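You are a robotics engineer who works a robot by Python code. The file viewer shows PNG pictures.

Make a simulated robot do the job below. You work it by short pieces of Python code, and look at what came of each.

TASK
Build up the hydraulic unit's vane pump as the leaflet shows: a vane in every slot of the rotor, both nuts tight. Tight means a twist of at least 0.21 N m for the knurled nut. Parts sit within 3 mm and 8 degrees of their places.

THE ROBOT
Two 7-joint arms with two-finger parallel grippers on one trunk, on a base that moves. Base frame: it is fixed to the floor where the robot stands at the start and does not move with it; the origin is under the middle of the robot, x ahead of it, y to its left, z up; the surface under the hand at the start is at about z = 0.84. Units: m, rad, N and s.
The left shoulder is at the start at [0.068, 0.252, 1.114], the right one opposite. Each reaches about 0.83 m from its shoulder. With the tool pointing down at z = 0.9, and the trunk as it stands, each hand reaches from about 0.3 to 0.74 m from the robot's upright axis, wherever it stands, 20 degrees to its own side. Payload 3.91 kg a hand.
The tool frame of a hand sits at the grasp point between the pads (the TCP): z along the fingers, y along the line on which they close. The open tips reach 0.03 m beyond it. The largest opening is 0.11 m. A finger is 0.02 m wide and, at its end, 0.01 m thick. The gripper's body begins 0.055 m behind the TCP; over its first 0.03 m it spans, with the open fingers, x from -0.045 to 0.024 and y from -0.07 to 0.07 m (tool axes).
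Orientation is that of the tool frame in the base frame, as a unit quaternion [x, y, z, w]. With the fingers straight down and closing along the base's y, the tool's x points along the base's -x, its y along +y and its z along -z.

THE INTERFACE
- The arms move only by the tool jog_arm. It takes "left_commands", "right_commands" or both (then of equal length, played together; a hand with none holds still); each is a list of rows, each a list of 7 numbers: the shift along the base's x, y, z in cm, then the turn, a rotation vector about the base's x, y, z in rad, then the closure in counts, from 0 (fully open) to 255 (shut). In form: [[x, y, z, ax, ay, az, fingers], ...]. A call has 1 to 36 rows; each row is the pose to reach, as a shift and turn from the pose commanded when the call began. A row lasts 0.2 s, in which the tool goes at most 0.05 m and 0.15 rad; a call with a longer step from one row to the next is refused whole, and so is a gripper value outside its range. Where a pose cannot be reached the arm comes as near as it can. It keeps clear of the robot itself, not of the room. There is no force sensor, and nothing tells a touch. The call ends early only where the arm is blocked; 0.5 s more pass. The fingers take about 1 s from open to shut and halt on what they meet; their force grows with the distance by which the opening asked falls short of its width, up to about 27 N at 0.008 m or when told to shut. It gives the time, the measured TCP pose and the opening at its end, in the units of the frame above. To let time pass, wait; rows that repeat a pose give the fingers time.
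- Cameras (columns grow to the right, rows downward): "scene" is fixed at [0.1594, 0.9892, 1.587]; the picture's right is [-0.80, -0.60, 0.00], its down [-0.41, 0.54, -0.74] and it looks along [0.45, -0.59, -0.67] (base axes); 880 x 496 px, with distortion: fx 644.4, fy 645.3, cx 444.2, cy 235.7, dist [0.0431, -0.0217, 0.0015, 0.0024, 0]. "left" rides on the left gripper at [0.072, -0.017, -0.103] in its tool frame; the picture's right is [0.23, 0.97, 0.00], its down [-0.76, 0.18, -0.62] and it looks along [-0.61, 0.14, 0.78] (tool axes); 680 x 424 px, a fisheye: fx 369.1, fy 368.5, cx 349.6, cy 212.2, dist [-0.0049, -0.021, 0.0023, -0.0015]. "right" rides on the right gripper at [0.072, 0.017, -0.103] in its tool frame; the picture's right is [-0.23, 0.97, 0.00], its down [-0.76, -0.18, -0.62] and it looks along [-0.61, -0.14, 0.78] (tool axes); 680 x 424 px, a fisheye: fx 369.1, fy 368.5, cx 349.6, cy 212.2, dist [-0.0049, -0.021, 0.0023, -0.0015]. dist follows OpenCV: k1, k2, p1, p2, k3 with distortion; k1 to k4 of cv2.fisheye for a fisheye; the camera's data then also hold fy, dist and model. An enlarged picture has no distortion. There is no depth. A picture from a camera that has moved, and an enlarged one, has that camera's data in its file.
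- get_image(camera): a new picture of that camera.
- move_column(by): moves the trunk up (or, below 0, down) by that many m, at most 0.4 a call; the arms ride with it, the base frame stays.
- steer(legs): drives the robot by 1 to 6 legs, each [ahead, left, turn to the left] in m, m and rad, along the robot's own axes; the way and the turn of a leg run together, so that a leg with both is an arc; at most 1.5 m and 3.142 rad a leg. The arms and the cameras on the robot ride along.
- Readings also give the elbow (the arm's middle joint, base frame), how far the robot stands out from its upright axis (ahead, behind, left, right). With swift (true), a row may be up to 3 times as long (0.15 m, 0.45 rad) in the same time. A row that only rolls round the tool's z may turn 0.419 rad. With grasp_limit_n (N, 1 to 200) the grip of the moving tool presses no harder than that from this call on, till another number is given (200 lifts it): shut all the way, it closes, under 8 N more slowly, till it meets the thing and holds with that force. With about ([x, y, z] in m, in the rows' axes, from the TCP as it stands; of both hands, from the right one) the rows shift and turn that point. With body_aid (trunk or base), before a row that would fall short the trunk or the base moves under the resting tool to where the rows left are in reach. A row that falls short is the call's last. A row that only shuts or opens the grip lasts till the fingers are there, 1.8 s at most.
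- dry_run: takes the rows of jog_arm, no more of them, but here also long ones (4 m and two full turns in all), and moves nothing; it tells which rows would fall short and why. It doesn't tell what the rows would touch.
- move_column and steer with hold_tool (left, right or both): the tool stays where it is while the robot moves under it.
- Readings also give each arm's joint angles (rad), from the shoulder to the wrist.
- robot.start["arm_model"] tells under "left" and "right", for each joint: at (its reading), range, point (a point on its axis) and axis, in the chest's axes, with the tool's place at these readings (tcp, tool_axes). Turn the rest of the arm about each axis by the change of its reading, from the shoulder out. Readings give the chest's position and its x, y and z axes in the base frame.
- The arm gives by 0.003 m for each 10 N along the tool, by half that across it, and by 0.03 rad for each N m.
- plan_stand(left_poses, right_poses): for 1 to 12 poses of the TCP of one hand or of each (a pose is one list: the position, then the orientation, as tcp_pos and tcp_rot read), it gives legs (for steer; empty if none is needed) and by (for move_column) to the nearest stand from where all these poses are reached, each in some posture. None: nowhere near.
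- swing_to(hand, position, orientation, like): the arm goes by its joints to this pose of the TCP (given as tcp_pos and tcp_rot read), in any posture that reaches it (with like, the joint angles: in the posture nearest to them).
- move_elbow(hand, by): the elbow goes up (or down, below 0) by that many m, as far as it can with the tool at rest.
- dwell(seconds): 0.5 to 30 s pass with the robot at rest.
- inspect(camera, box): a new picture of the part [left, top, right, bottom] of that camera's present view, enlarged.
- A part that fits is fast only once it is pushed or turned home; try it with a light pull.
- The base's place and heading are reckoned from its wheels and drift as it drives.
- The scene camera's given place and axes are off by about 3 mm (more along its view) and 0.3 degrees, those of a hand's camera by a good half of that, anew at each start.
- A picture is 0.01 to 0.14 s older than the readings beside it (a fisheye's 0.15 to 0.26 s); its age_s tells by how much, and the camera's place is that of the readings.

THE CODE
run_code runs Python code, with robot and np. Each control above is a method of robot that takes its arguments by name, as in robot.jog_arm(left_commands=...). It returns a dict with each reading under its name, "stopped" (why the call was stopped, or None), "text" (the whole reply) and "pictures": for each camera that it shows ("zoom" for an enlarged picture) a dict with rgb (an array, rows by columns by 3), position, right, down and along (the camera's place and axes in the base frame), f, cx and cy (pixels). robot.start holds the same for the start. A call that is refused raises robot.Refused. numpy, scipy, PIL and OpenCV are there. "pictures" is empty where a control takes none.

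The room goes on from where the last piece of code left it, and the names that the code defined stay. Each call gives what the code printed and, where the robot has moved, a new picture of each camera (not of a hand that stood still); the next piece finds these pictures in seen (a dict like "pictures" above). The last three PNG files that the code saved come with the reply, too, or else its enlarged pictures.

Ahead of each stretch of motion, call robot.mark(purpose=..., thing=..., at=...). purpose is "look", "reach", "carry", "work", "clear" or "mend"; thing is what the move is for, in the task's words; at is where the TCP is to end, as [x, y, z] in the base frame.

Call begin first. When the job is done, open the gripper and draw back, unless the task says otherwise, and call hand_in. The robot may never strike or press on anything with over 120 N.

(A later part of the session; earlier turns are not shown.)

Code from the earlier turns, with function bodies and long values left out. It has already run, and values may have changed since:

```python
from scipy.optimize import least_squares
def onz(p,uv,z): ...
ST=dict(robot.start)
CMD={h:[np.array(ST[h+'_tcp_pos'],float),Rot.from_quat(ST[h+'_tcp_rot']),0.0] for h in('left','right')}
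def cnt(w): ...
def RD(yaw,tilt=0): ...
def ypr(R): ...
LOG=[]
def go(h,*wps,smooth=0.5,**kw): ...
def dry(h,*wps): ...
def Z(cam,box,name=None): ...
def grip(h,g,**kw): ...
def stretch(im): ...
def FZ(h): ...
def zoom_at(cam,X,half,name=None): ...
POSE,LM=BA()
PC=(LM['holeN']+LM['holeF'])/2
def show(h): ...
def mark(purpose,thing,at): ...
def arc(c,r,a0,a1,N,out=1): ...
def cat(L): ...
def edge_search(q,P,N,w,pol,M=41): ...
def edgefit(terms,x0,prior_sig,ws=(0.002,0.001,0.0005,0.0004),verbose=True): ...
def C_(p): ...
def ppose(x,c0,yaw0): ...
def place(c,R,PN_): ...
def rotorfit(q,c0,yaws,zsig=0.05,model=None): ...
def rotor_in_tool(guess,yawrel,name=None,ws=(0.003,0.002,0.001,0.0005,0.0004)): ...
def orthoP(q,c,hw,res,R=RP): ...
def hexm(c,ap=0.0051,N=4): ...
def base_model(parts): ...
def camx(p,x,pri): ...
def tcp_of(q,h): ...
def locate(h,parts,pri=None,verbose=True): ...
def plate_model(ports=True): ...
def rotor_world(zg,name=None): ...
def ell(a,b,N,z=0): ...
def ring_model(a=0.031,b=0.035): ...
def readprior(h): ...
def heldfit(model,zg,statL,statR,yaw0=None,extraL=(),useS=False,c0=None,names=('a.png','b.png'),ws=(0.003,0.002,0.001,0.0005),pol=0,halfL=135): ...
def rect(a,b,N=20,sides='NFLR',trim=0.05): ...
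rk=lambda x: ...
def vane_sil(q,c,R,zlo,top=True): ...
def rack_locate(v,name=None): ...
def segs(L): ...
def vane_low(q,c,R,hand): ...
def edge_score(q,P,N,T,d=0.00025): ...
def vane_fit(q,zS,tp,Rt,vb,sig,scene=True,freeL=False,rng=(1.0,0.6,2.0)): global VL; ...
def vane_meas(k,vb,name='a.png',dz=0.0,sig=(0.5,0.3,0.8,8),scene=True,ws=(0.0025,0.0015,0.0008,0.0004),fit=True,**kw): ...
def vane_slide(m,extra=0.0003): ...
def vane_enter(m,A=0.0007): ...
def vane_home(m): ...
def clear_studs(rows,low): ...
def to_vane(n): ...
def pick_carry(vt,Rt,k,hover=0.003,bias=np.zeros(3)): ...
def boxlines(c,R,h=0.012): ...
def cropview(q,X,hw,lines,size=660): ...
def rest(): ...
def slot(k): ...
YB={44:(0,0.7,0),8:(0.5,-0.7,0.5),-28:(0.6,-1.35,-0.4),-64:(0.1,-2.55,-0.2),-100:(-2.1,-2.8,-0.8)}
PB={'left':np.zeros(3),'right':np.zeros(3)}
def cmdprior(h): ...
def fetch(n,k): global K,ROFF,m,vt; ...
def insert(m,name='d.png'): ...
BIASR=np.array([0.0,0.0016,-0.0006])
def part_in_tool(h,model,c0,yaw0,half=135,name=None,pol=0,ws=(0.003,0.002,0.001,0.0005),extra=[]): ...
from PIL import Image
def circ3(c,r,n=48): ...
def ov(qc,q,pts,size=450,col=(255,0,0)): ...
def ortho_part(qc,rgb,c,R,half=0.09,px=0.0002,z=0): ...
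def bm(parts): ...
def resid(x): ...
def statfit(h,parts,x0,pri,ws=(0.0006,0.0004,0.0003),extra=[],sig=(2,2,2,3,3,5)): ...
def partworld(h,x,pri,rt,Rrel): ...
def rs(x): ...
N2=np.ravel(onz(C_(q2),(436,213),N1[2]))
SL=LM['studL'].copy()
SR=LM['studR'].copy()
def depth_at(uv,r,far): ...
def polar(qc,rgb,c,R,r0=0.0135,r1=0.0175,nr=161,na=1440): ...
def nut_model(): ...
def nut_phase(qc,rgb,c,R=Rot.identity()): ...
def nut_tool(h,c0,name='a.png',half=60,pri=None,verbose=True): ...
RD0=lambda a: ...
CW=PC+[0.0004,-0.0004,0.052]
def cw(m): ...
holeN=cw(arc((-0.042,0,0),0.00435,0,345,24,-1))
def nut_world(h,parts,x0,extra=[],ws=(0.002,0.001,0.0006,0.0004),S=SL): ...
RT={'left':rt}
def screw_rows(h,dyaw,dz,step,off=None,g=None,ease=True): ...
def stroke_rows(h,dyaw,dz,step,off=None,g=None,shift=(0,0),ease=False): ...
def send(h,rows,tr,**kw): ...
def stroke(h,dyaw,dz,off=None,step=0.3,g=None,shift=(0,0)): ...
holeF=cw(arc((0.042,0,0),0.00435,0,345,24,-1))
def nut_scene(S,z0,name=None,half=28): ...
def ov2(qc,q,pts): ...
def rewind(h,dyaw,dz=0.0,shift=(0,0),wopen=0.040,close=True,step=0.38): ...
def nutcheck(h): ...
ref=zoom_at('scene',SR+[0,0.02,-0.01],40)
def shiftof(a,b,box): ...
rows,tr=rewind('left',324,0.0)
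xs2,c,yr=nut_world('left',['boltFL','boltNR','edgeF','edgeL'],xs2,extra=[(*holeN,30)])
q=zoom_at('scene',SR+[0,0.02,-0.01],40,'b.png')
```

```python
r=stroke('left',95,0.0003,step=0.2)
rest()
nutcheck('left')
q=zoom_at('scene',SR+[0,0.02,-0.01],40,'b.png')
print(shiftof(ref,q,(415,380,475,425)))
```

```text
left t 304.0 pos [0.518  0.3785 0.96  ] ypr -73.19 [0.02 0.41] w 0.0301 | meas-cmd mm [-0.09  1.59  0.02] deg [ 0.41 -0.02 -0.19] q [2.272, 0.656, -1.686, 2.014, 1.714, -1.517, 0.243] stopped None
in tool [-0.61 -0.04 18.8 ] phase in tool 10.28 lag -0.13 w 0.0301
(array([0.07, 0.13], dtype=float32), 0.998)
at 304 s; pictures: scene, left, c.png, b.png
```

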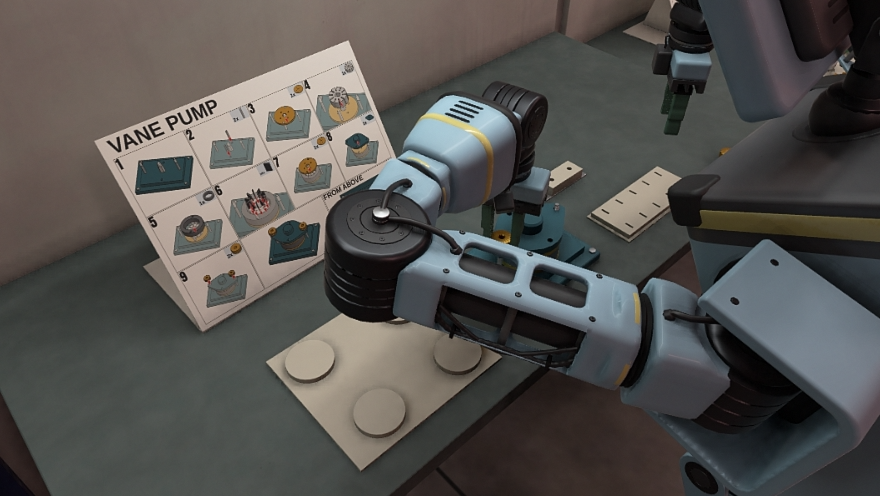

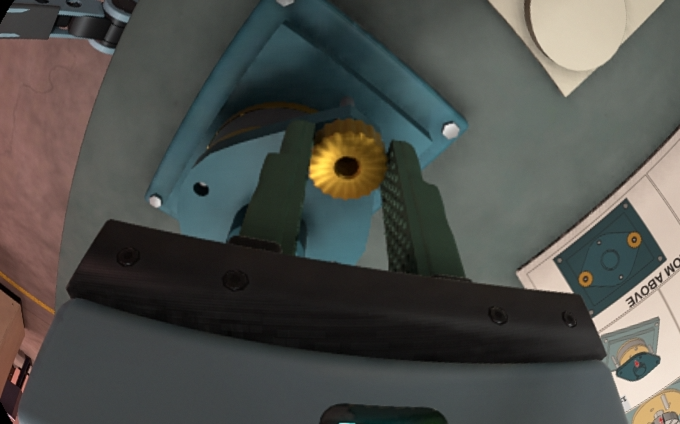

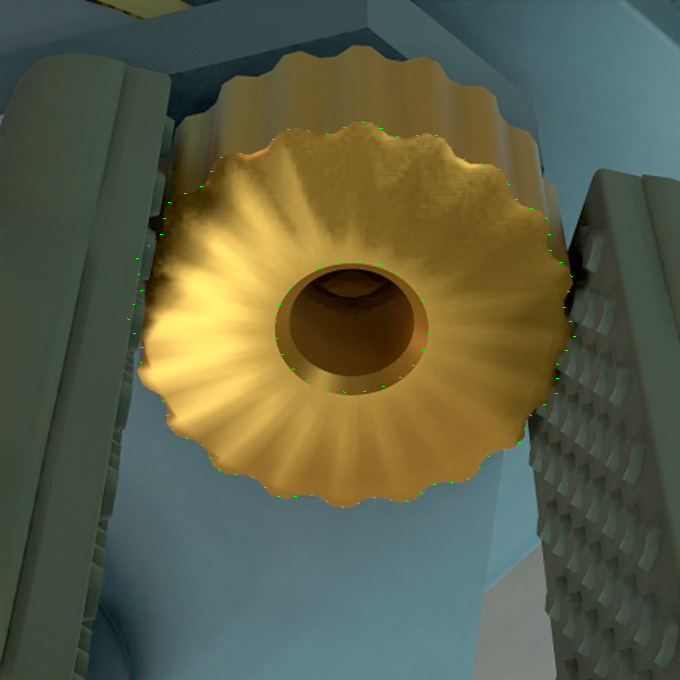

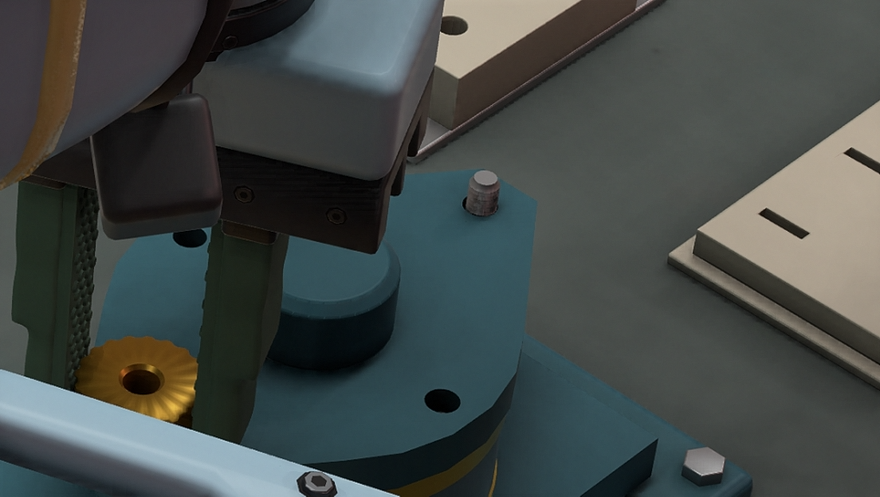

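```python
p,R0,_=CMD['left']; p=p.copy()
LAXIS=p.copy(); LYAW=ypr(R0)[0]
print(LAXIS,LYAW)
wait=np.array([0.535,0.54,1.01])
mark('clear','knurled nut',wait)
grip('left',cnt(0.044))
go('left',dict(p=p+[0,0,0.028],v=0.1),dict(p=p+[0.005,0.05,0.045],R=RD(LYAW+20),v=0.2),dict(p=wait,R=RD(LYAW+72),v=0.2))
q2=zoom_at('scene',N2,25,'b.png')
N2=np.ravel(onz(C_(q2),(436,213),0.8588)); print(N2)
```

```text
[0.5181 0.3769 0.96  ] -73.0
left t 305.1 pos [0.5184 0.3771 0.9606] ypr -73.29 [0.48 0.07] w 0.0441 | meas-cmd mm [0.3  0.18 0.62] deg [ 0.07 -0.48 -0.29] q [2.271, 0.654, -1.684, 2.018, 1.709, -1.51, 0.248] stopped None
left t 308.3 pos [0.5354 0.5397 1.0108] ypr -0.97 [0.23 0.23] w 0.0441 | meas-cmd mm [ 0.39 -0.29  0.8 ] deg [ 0.23 -0.23  0.03] q [2.477, 1.108, -1.752, 2.08, 1.806, -1.639, 1.124] stopped None
[ 0.3568 -0.1878  0.8588]
at 308 s; pictures: scene, left, b.png
```

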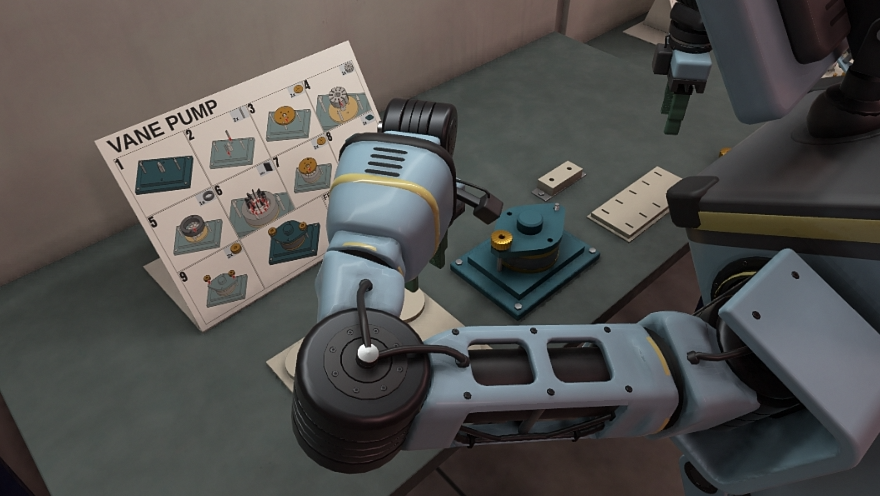

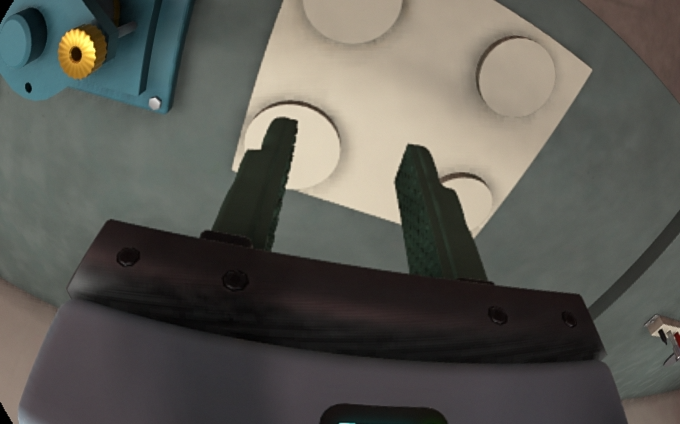

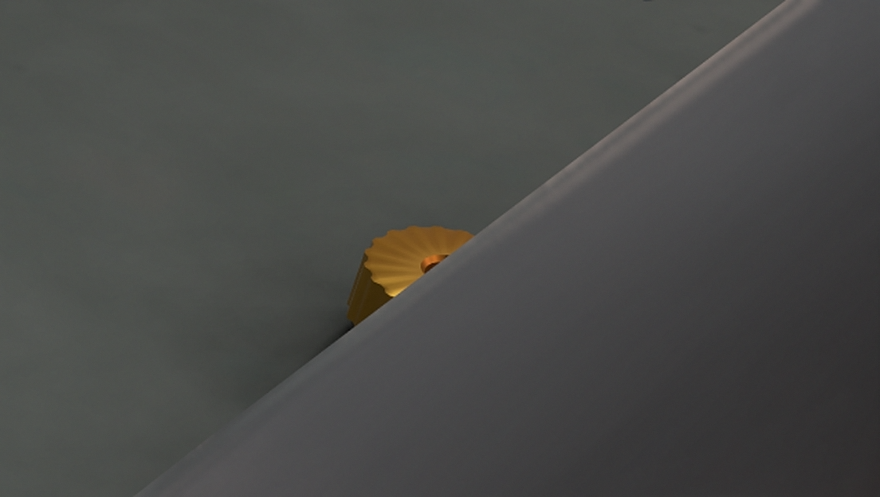

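```python
N2=np.ravel(onz(C_(q2),(436,263),0.8588)); print(N2)
REFP=Z('scene',[470,190,590,290],'a.png')
zoom_at('left',SL+[0,0,-0.01],50,'b.png')
dry('right',dict(p=N2+[0,0,0.05],R=RD(15)),dict(p=N2+[0,0,0.0185]))
show('right')
```

```text
[ 0.3508 -0.1708  0.8588]
every row is in reach
right t 308.3 pos [0.4118 0.068  1.0511] ypr 28.21 [-0.03  0.11] w 0.0496 | meas-cmd mm [ 1.79 -1.99  1.1 ] deg [0.11 0.03 0.21] q [2.253, 0.805, -1.328, 2.159, -1.255, 1.803, -2.402] stopped None
at 308 s; pictures: scene, a.png, b.png
```

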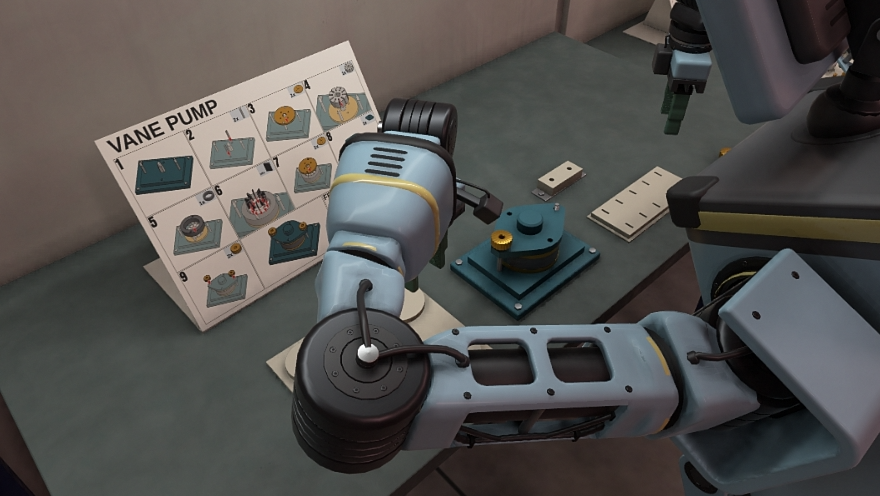

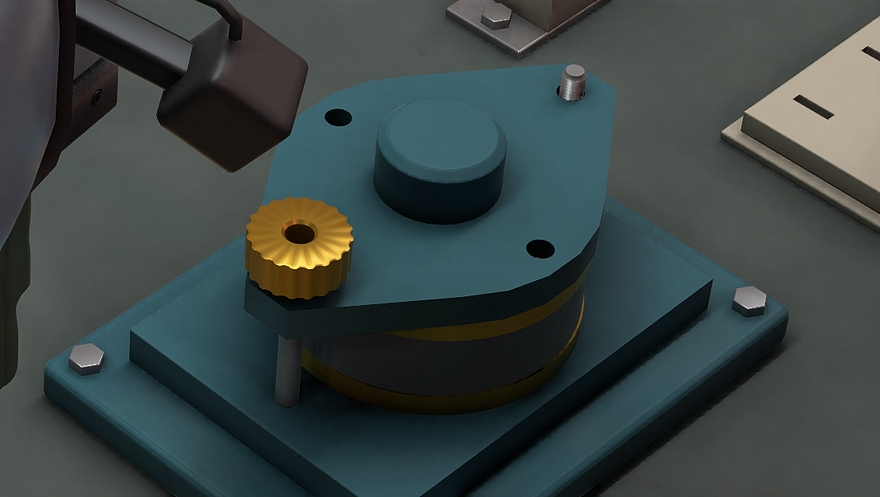

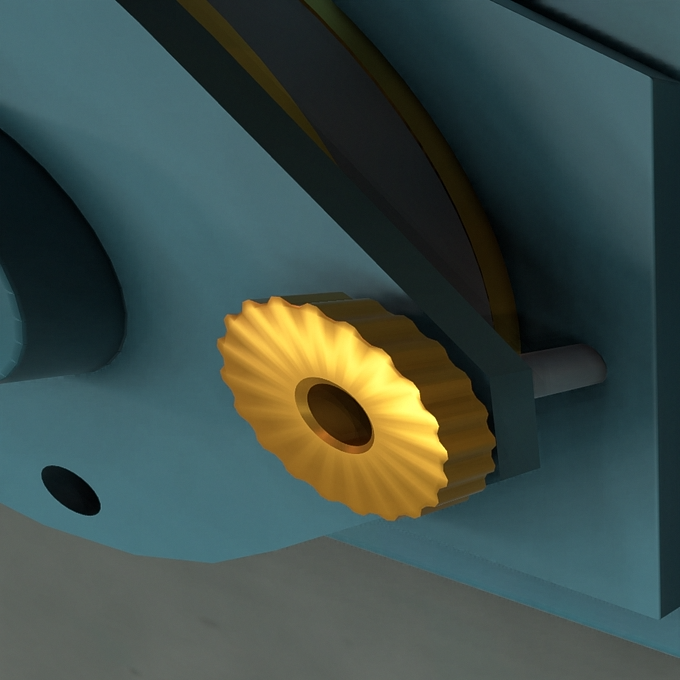

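```python
p=CMD['right'][0].copy()
hov=np.array([N2[0]-0.0008,N2[1]+0.0012,0.9056])
mark('reach','knurled nut',hov)
go('right',dict(p=hov+[0.008,0.035,0.04],R=RD(17),v=0.22),dict(p=hov,R=RD(15),v=0.1))
rest()
PB['right']=np.zeros(3)
res=nut_tool('right',N2,half=55)
rt,Rrel,yr=res
print(CMD['right'][0]+CMD['right'][1].apply(rt))
```

```text
right t 310.8 pos [ 0.3496 -0.1705  0.9068] ypr 15.35 [-0.11 -0.02] w 0.0496 | meas-cmd mm [-0.41 -0.84  1.2 ] deg [-0.01  0.11  0.35] q [1.892, 1.543, -1.447, 2.161, -1.604, 1.529, -2.969] stopped None
 inliers 54/104
part in tool mm [-0.07  2.07 47.26] yawrel -5.27 axis (deg) [-0.09  0.07]
[ 0.3496 -0.1676  0.8583]
at 311 s; pictures: scene, right, a.png
```

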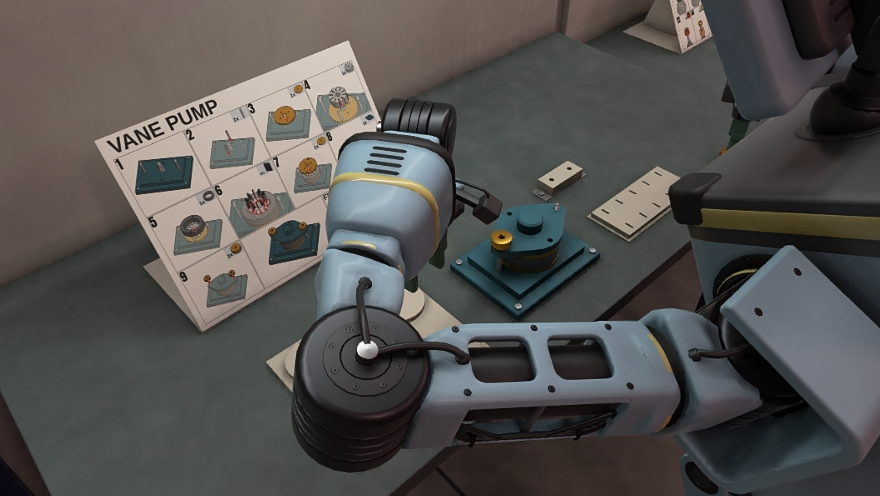

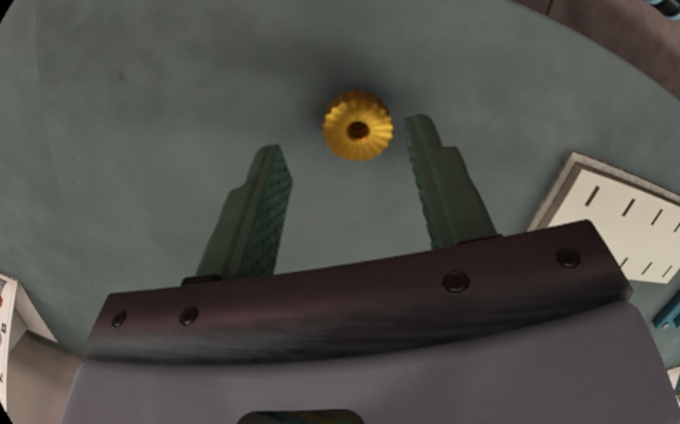

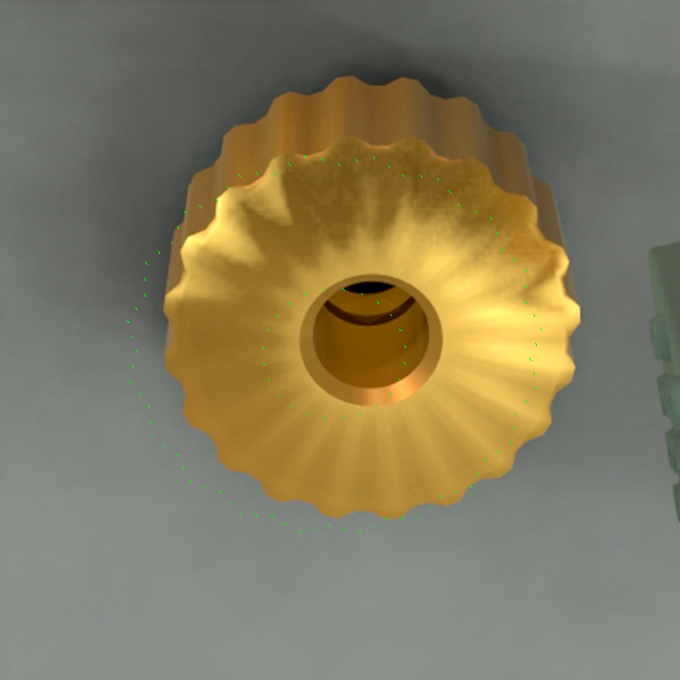

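```python
c1=CMD['right'][0]+CMD['right'][1].apply(rt+[0.0005,0.003,0])
res=nut_tool('right',c1,half=55)
rt,Rrel,yr=res
print(CMD['right'][0]+CMD['right'][1].apply(rt))
```

```text
inliers 86/104
part in tool mm [ 0.71  5.16 47.01] yawrel -5.7 axis (deg) [ 0.08 -0.13]
[ 0.348  -0.1648  0.8586]
at 311 s; pictures: a.png
```

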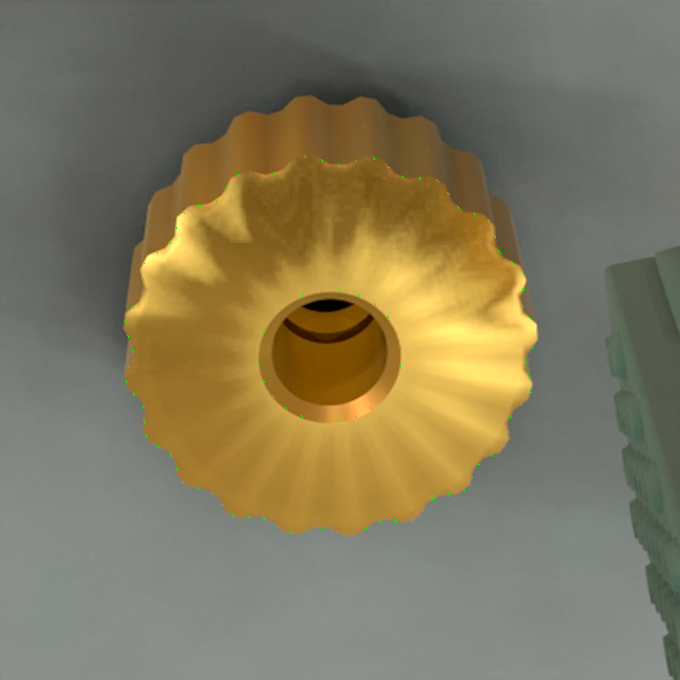

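```python
p=CMD['right'][0].copy()
d=CMD['right'][1].apply([rt[0],rt[1],0])
tg=p+d+[0,0,-(rt[2]-0.0185)]
mark('reach','knurled nut',tg)
go('right',dict(p=p+d+[0,0,-0.009],t=0.4),dict(p=tg,g=cnt(0.044),v=0.06),smooth=0.3)
grip('right',255.)
rest()
RT['right']=np.array([0,0,0.0185])
nutcheck('right')
```

```text
right t 313.2 pos [ 0.349  -0.1668  0.8775] ypr 15.23 [-0.23 -0.03] w 0.044 | meas-cmd mm [ 1.03 -1.94  0.41] deg [-0.03  0.23  0.23] q [1.833, 1.536, -1.48, 2.168, -1.658, 1.456, -2.948] stopped None
right t 314.0 pos [ 0.349  -0.1668  0.8776] ypr 15.23 [-0.23 -0.03] w 0.0312 | meas-cmd mm [ 1.03 -1.94  0.51] deg [-0.03  0.23  0.23] q [1.833, 1.536, -1.48, 2.169, -1.658, 1.456, -2.946] stopped None
in tool [ 0.18 -0.12 18.74] phase in tool 12.32 lag 0.23 w 0.0312
at 315 s; pictures: scene, right, c.png
```

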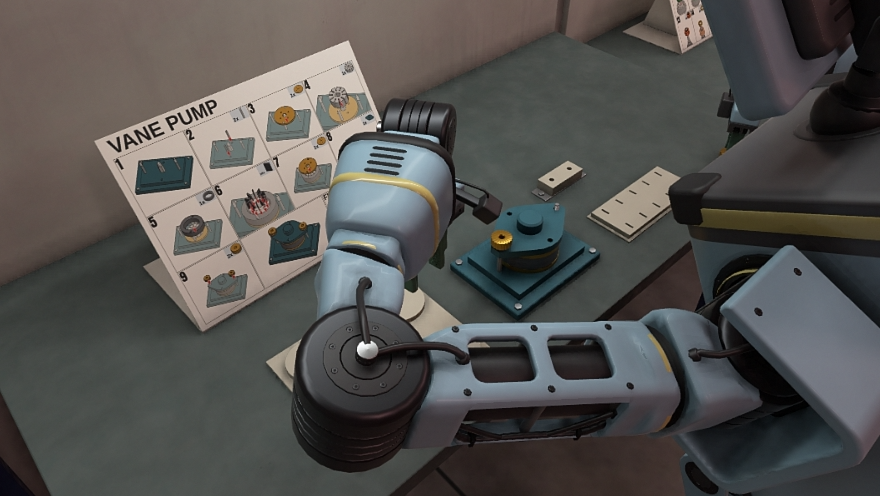

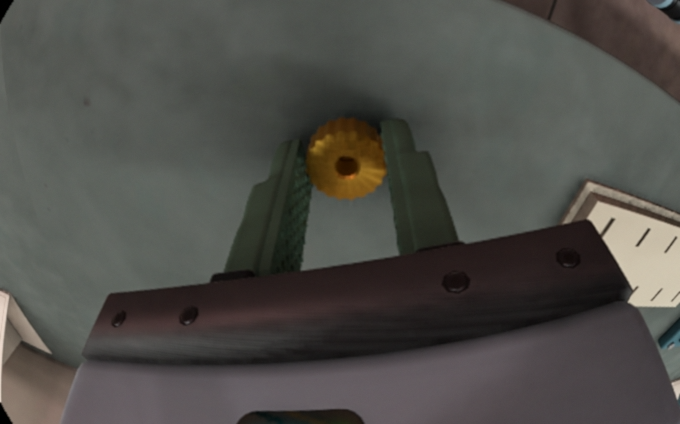

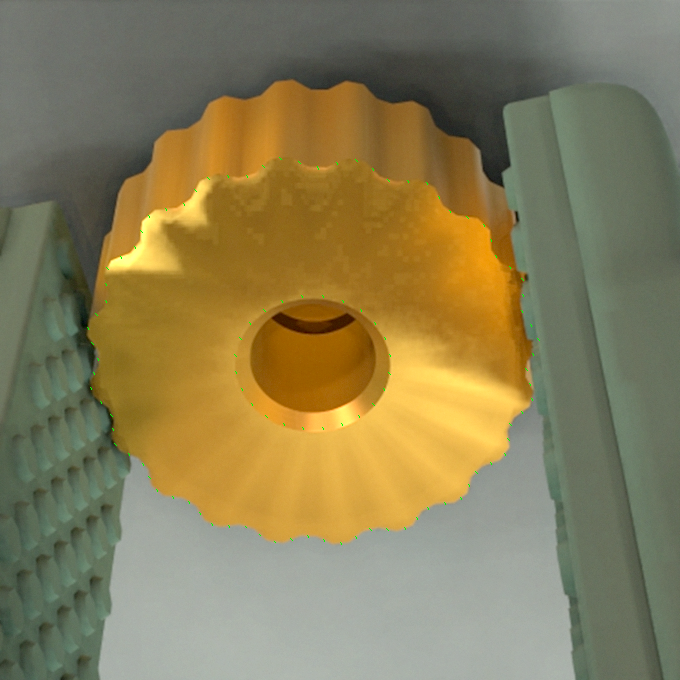

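```python
p=CMD['right'][0].copy(); rt=RT['right']
Rt_=RD(56)
off=Rt_.apply([rt[0],rt[1],0])
tg=np.array([SR[0]-off[0]+0.0002,SR[1]-off[1]-0.0011,0.931+0.004+0.018+rt[2]])
mark('carry','knurled nut',tg)
wps=[dict(p=p+[0,0,0.025],v=0.10),dict(p=np.array([p[0]+0.025,p[1]+0.08,0.96]),R=RD(20),v=0.2),dict(p=np.array([tg[0]-0.007,tg[1]-0.02,0.992]),R=Rt_,v=0.22),dict(p=np.array([tg[0],tg[1],0.983]),v=0.08),dict(p=tg,v=0.04)]
dry('right',*wps)
go('right',*wps)
rest()
nutcheck('right')
print(ST["right joints allow a turn about the tool's z of"])
qS=zoom_at('scene',SR+[0,0,0.005],28,'b.png')
```

```text
every row is in reach
right t 318.3 pos [0.4952 0.2495 0.9721] ypr 55.93 [0.26 0.01] w 0.0312 | meas-cmd mm [ 0.9  -1.47  0.36] deg [ 0.01 -0.26 -0.07] q [2.103, 0.215, -1.457, 1.738, -1.524, 1.684, -2.765] stopped None
in tool [ 0.09 -0.1  18.76] phase in tool 12.35 lag -0.07 w 0.0312
[5.76, -0.175]
at 319 s; pictures: scene, right, c.png, b.png
```

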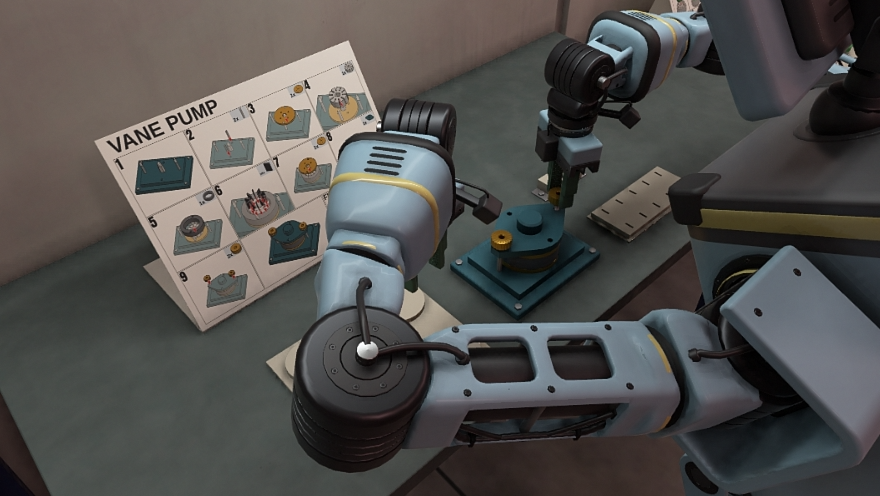

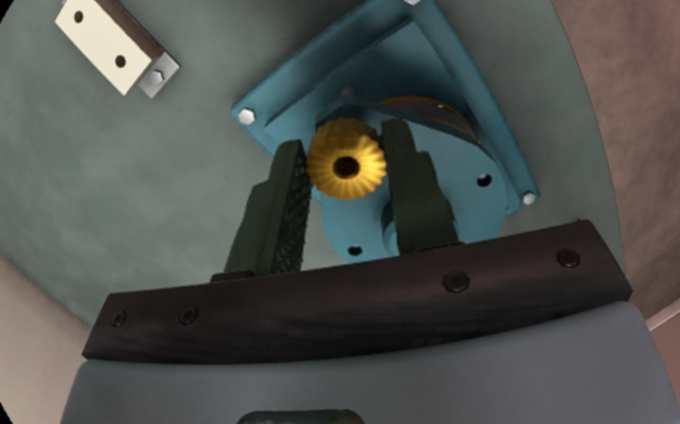

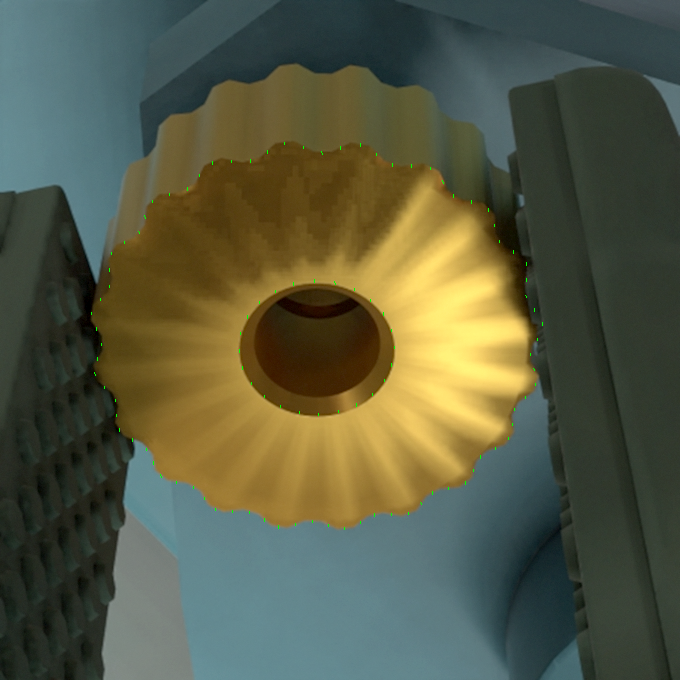

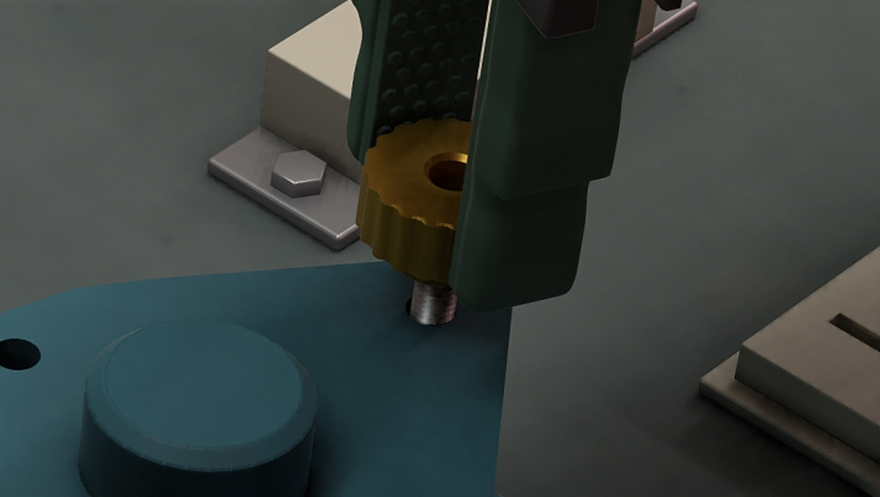

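```python
xr,c,yr=nut_world('right',['boltFR','boltNL','boltNR','edgeR','edgeN'],np.array([0,1.,0,0,0,0.]),extra=[(*holeN,30),(*holeF,30)],S=SR)
pri=cmdprior('right'); ims=[]
for X,half,pts in [(LM['boltNL'],25,bm(['boltNL','edgeN'])),(LM['boltFR'],25,bm(['boltFR','edgeF','edgeR'])),(holeN[0].mean(0),25,holeN[0]),(LM['cornNR'],35,bm(['boltNR','edgeN','edgeR']))]:
    q=zoom_at('right',X,half)
    q2=dict(q); q2['rgb']=stretch(q['rgb'])
    ims.append(ov(camx(C_(q),xr,pri),q2,pts))
Image.fromarray(np.vstack([np.hstack(ims[:2]),np.hstack(ims[2:])])).save('a.png')
```

```text
inliers 8/24 18/24 5/24 7/20 24/24 20/24 16/24
 inliers 82/104
part in tool mm [ 0.09 -0.1  18.78] yawrel -41.64 axis (deg) [ 0.12 -0.01]
cam [-1.1  1.4 -0.3 -3.2 -4.2 -3.4] nut top - stud top [-0.14 -0.22 21.79] above cover 11.31
at 319 s; pictures: c.png, a.png
```

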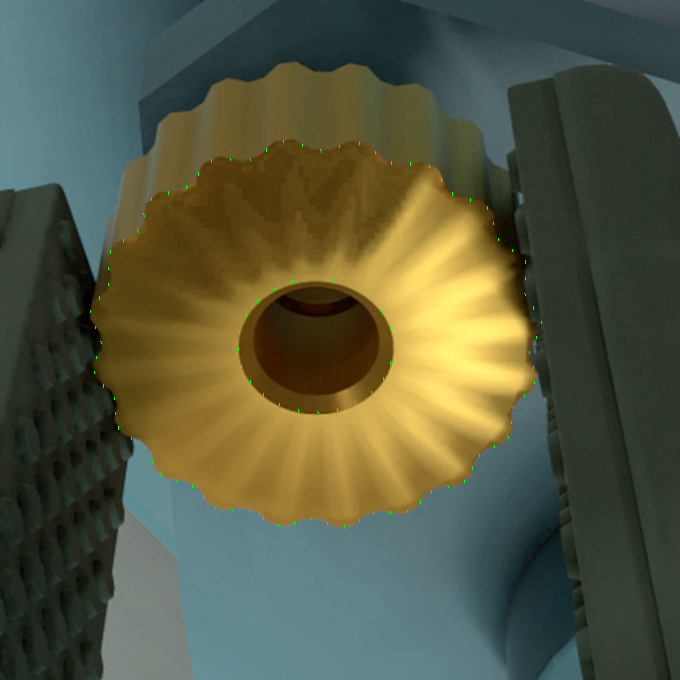

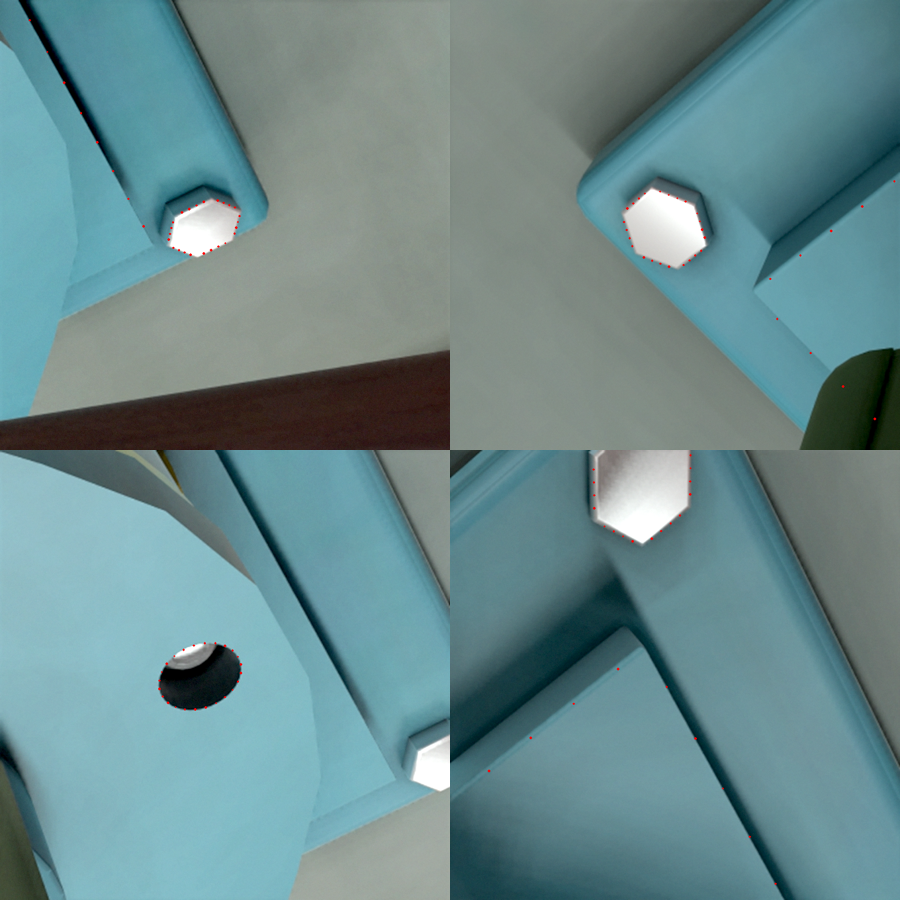

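```python
p=CMD['right'][0].copy()
tg=p+[0.0001,0.0002,-0.0094]
mark('carry','knurled nut',tg)
go('right',dict(p=tg,t=1.0))
rest()
xr,c,yr=nut_world('right',['boltFR','boltNL','boltNR','edgeR','edgeN'],xr+[0,0,1.5,0,0,0],extra=[(*holeN,30),(*holeF,30)],S=SR)
nutcheck('right')
nut_scene(SR,0.947,'a.png')
```

```text
right t 320.5 pos [0.4954 0.2502 0.9654] ypr 55.93 [0.26 0.01] w 0.0312 | meas-cmd mm [ 1.   -0.97  3.06] deg [ 0.01 -0.26 -0.07] q [2.091, 0.216, -1.468, 1.742, -1.539, 1.674, -2.765] stopped None
 inliers 12/24 18/24 5/24 4/20 24/24 23/24 9/24
 inliers 78/104
part in tool mm [-0.2  -0.12 19.07] yawrel -41.67 axis (deg) [-0.06 -0.16]
cam [-1.4  0.9  1.4 -2.9 -6.1 -3. ] nut top - stud top [ 0.03 -0.16 13.9 ] above cover 3.42
in tool [-0.18 -0.11 19.04] phase in tool 12.34 lag -0.07 w 0.0312
scene: nut underside above cover 6.74 phase 14 side 0.00 score 1.09
at 321 s; pictures: scene, right, c.png, a.png
```

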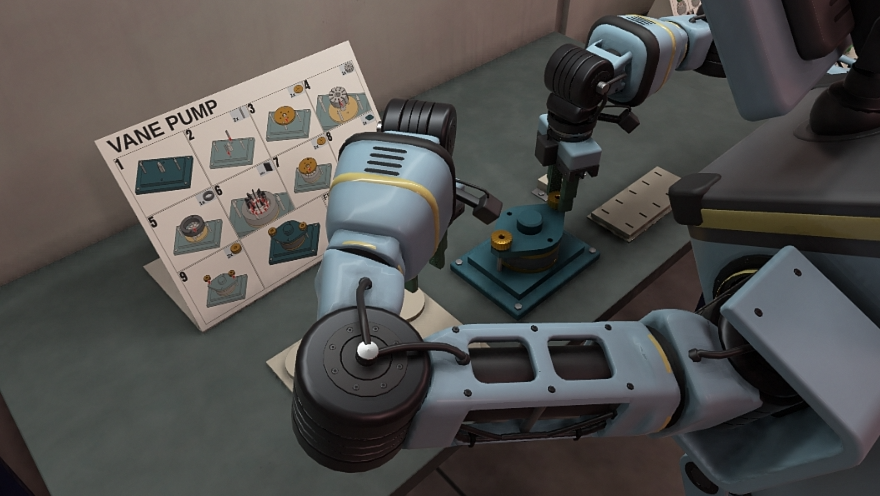

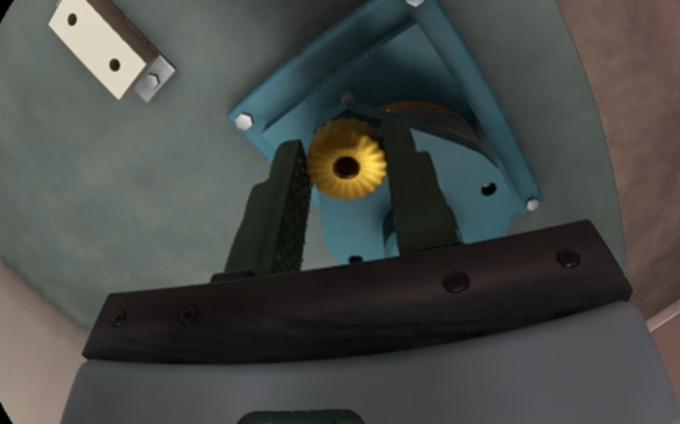

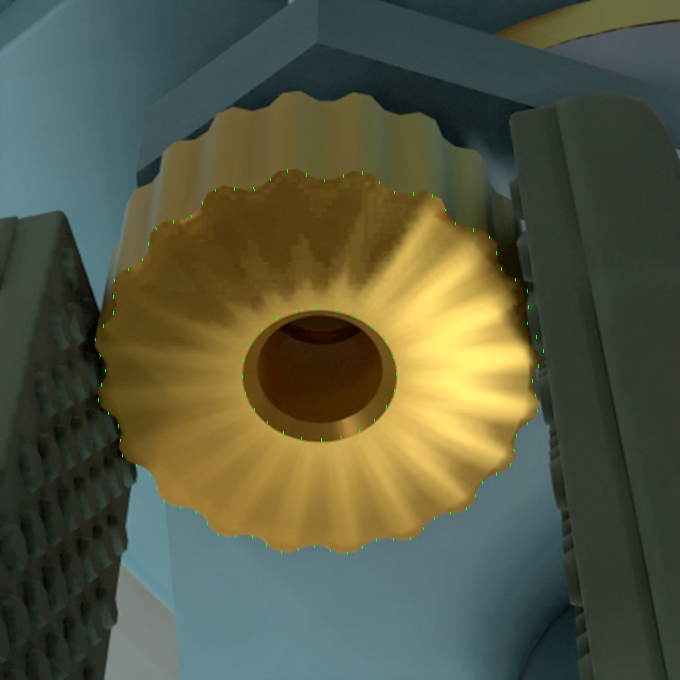

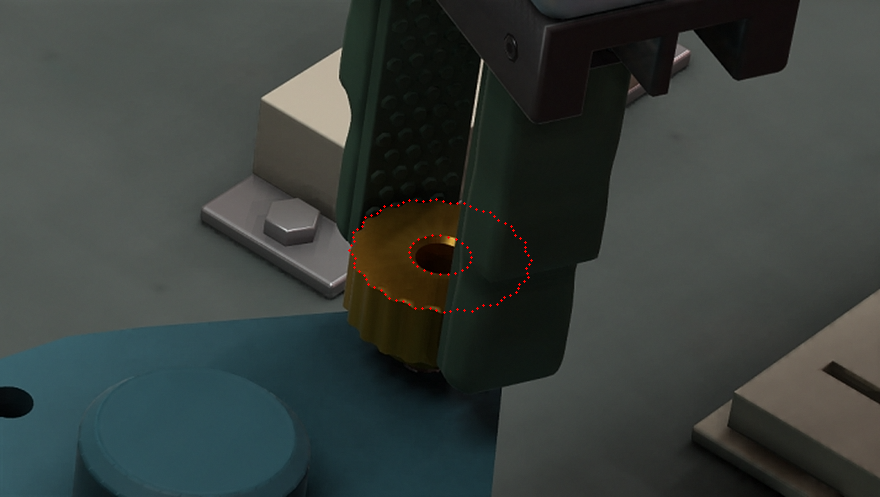

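```python
dat=[(44,(0,0.7)),(8,(0.5,-0.7)),(-28,(0.6,-1.3)),(-64,(0.1,-2.5)),(-100,(-2,-2.8)),(56,(-0.34,0.88))]
print(BIASR if not callable(BIASR) else 'fn', YB if not callable(YB) else 'fn')
def rs(x):
    return np.concatenate([x[:2]+RD(y).apply([x[2],x[3],0])[:2]-np.array(b) for y,b in dat])
s=least_squares(rs,np.zeros(4)); print(s.x,np.round(s.fun,2))
EC=np.array([s.x[2],s.x[3],0])*1e-3
# the same from the logged readings of the right hand near the pump
L_=[l for l in LOG if l[0]=='right' and np.linalg.norm(l[1][:2]-PC[:2])<0.08 and l[1][2]>0.93]
import collections
by=collections.defaultdict(list)
for l in L_: by[round(ypr(l[2])[0]/10)*10].append((l[3]-l[1])*1000)
for k in sorted(by): print(k,len(by[k]),np.round(np.median(by[k],0),2))
rows,tr=stroke_rows('right',-324,-0.001,0.3,RT['right']+EC,ease=True)
print(robot.dry_run(right_commands=tr.tolist())['text'])
```

```text
[ 0.      0.0016 -0.0006] {44: (0, 0.7, 0), 8: (0.5, -0.7, 0.5), -28: (0.6, -0.8, -0.5), -64: (0.1, -2.55, -0.2), -100: (-2.1, -2.8, -0.8)}
[-1.3446 -0.8017 -1.9999  0.1377] [-0.   -0.01  0.12  0.31 -0.11 -0.32 -0.44 -0.04  0.44  0.   -0.    0.05]
-100 6 [ 1.28 -1.58  0.28]
-60 6 [ 1.04 -1.77  0.47]
-30 6 [ 0.72 -0.92  1.04]
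10 6 [ 0.91 -1.45  1.14]
30 4 [-0.38 -0.34  0.24]
40 7 [ 1.67 -1.69  0.81]
60 2 [ 0.95 -1.22  1.71]
every row is in reach
at 321 s; pictures: scene
```

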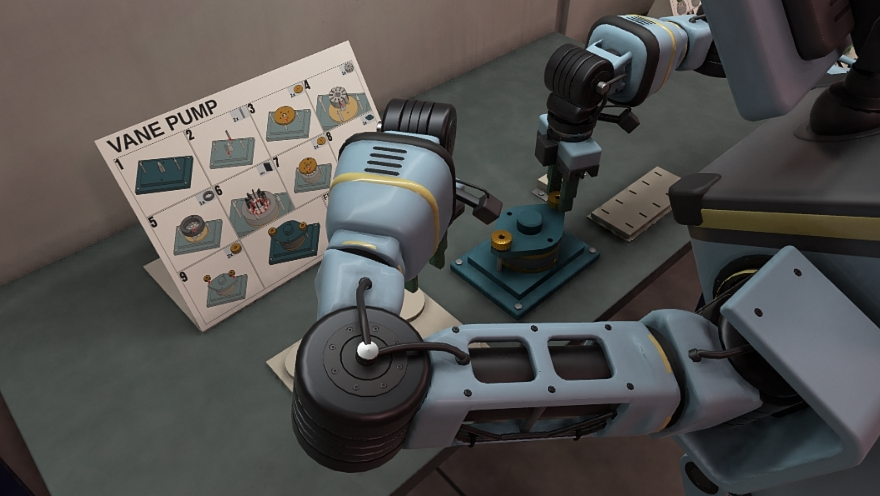

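```python
mark('work','knurled nut',CMD['right'][0]+[0,0,-0.001])
r=stroke('right',-324,-0.001,RT['right']+EC)
rest()
nutcheck('right')
nut_scene(SR,0.946,'a.png')
q=zoom_at('right',SR,170,'b.png')
```

```text
right t 325.4 pos [0.497  0.2498 0.9636] ypr 91.99 [-0.08  0.08] w 0.0312 | meas-cmd mm [ 1.3  -1.03  2.26] deg [ 0.08  0.08 -0.01] q [2.187, 0.22, -1.585, 1.733, -1.456, 1.564, 2.873] stopped None
in tool [-0.29 -0.15 19.17] phase in tool 12.64 lag -0.01 w 0.0312
scene: nut underside above cover 5.54 phase 15 side 0.10 score 1.36
at 326 s; pictures: scene, right, c.png, a.png, b.png
```

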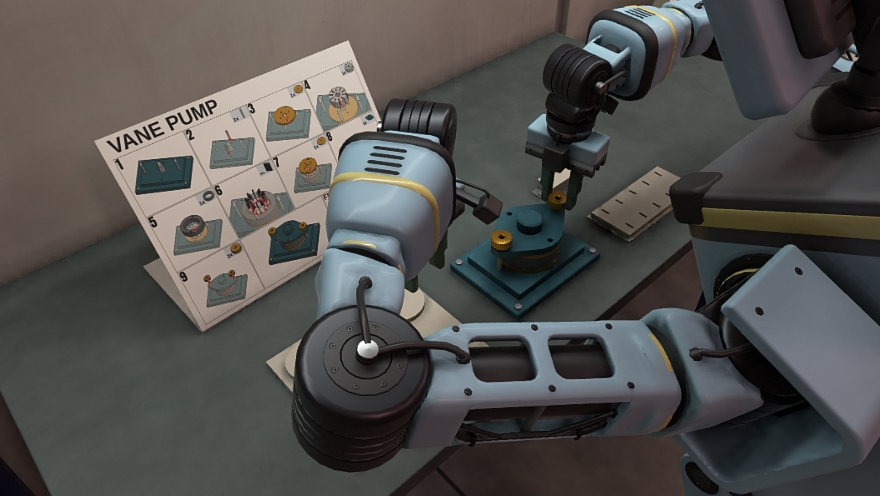

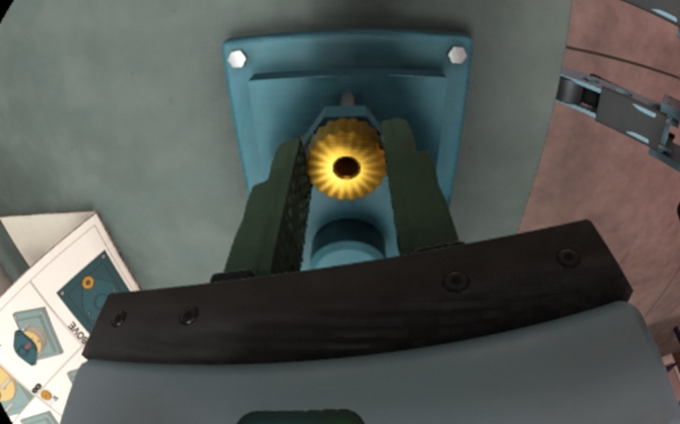

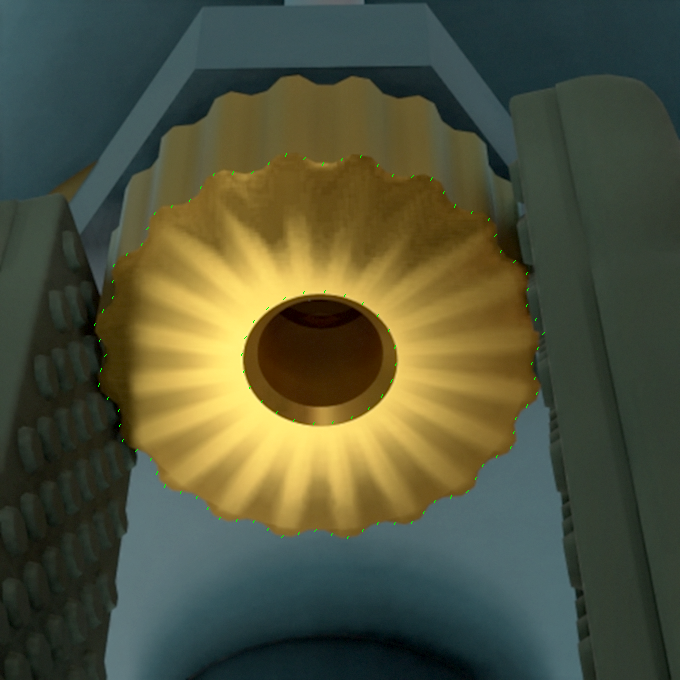

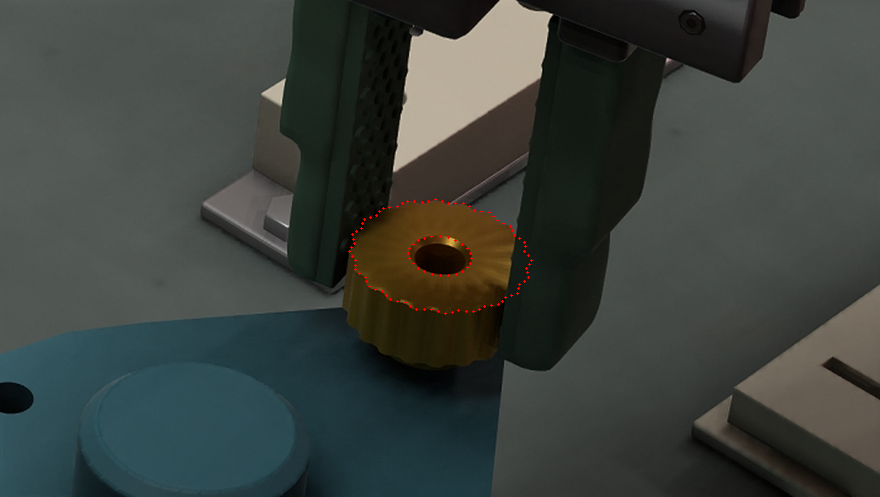

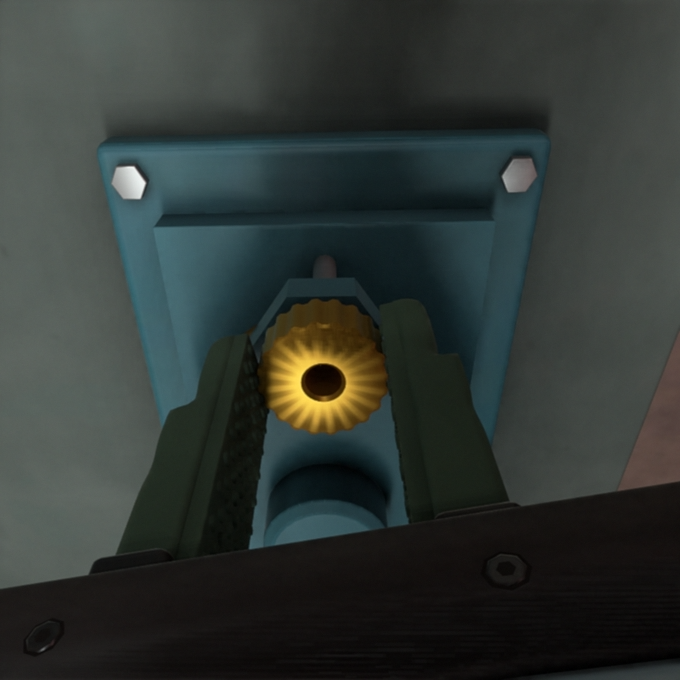

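```python
sh=CMD['right'][1].apply([*(RT['right']+EC)[:2],0])
rows,tr=rewind('right',307.4,0.0018,sh[:2])
mark('work','knurled nut',rows[-1][0]-[0,0,0.0033])
r=send('right',rows,tr)
r=stroke('right',-307.4,-0.0011)
RT['right']=np.array([0.002,0,0.0187])
c,ph=nut_scene(SR,0.945)
h_=(c[2]-CW[2])*1000-20
if not r['stopped'] and 4.1<h_<4.8 and abs(ST['right_gripper_width']-0.030)<0.0015:
    for i in range(2):
        rows,tr=rewind('right',324,0.0)
        r=send('right',rows,tr)
        if r['stopped']: break
        r=stroke('right',-324,-0.0011)
        c,ph=nut_scene(SR,0.944-0.001*i,'a.png')
        if r['stopped']: break
rest()
nutcheck('right')
q=Z('scene',[470,190,590,290],'b.png')
print(shiftof(REFP,q,(515,230,570,268)))
```

```text
right t 330.5 pos [0.4969 0.2519 0.9641] ypr 39.71 [-0.11 -0.04] w 0.03 | meas-cmd mm [ 1.28 -1.22  0.96] deg [-0.04  0.11  0.31] q [2.11, 0.209, -1.477, 1.73, -1.52, 1.665, -2.487] stopped None
right t 334.7 pos [0.4972 0.2521 0.9642] ypr 92.15 [-0.16 -0.  ] w 0.03 | meas-cmd mm [ 1.59 -1.02  2.16] deg [-0.    0.16  0.15] q [2.204, 0.213, -1.588, 1.731, -1.443, 1.562, 2.876] stopped None
scene: nut underside above cover 4.44 phase 13 side 0.10 score 1.28
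right t 339.3 pos [0.4974 0.2519 0.9639] ypr 56.08 [-0.26 -0.01] w 0.03 | meas-cmd mm [ 1.78 -1.22  1.86] deg [-0.01  0.26  0.08] q [2.084, 0.208, -1.459, 1.731, -1.541, 1.682, -2.772] stopped None
right t 343.7 pos [0.4963 0.2523 0.9619] ypr 92.31 [-0.08 -0.08] w 0.03 | meas-cmd mm [ 0.69 -0.81  0.96] deg [-0.08  0.08  0.31] q [2.169, 0.213, -1.569, 1.731, -1.471, 1.58, 2.876] stopped None
scene: nut underside above cover 3.34 phase 13 side 0.10 score 1.30
right t 348.2 pos [0.4968 0.2521 0.9596] ypr 56.03 [-0.15  0.05] w 0.03 | meas-cmd mm [ 1.19 -1.02 -1.34] deg [0.05 0.15 0.03] q [2.07, 0.206, -1.463, 1.728, -1.552, 1.679, -2.772] stopped None
right t 352.6 pos [0.4976 0.2506 0.9602] ypr 92.15 [-0.24 -0.08] w 0.03 | meas-cmd mm [ 1.98 -2.52  0.36] deg [-0.08  0.24  0.15] q [2.183, 0.211, -1.58, 1.731, -1.461, 1.571, 2.876] stopped None
scene: nut underside above cover 2.24 phase 13 side 0.10 score 1.29
in tool [ 2.5  -0.12 18.72] phase in tool 10.89 lag 0.15 w 0.0300
(array([ 0., -0.], dtype=float32), 0.998)
at 353 s; pictures: scene, right, a.png, c.png, b.png
```

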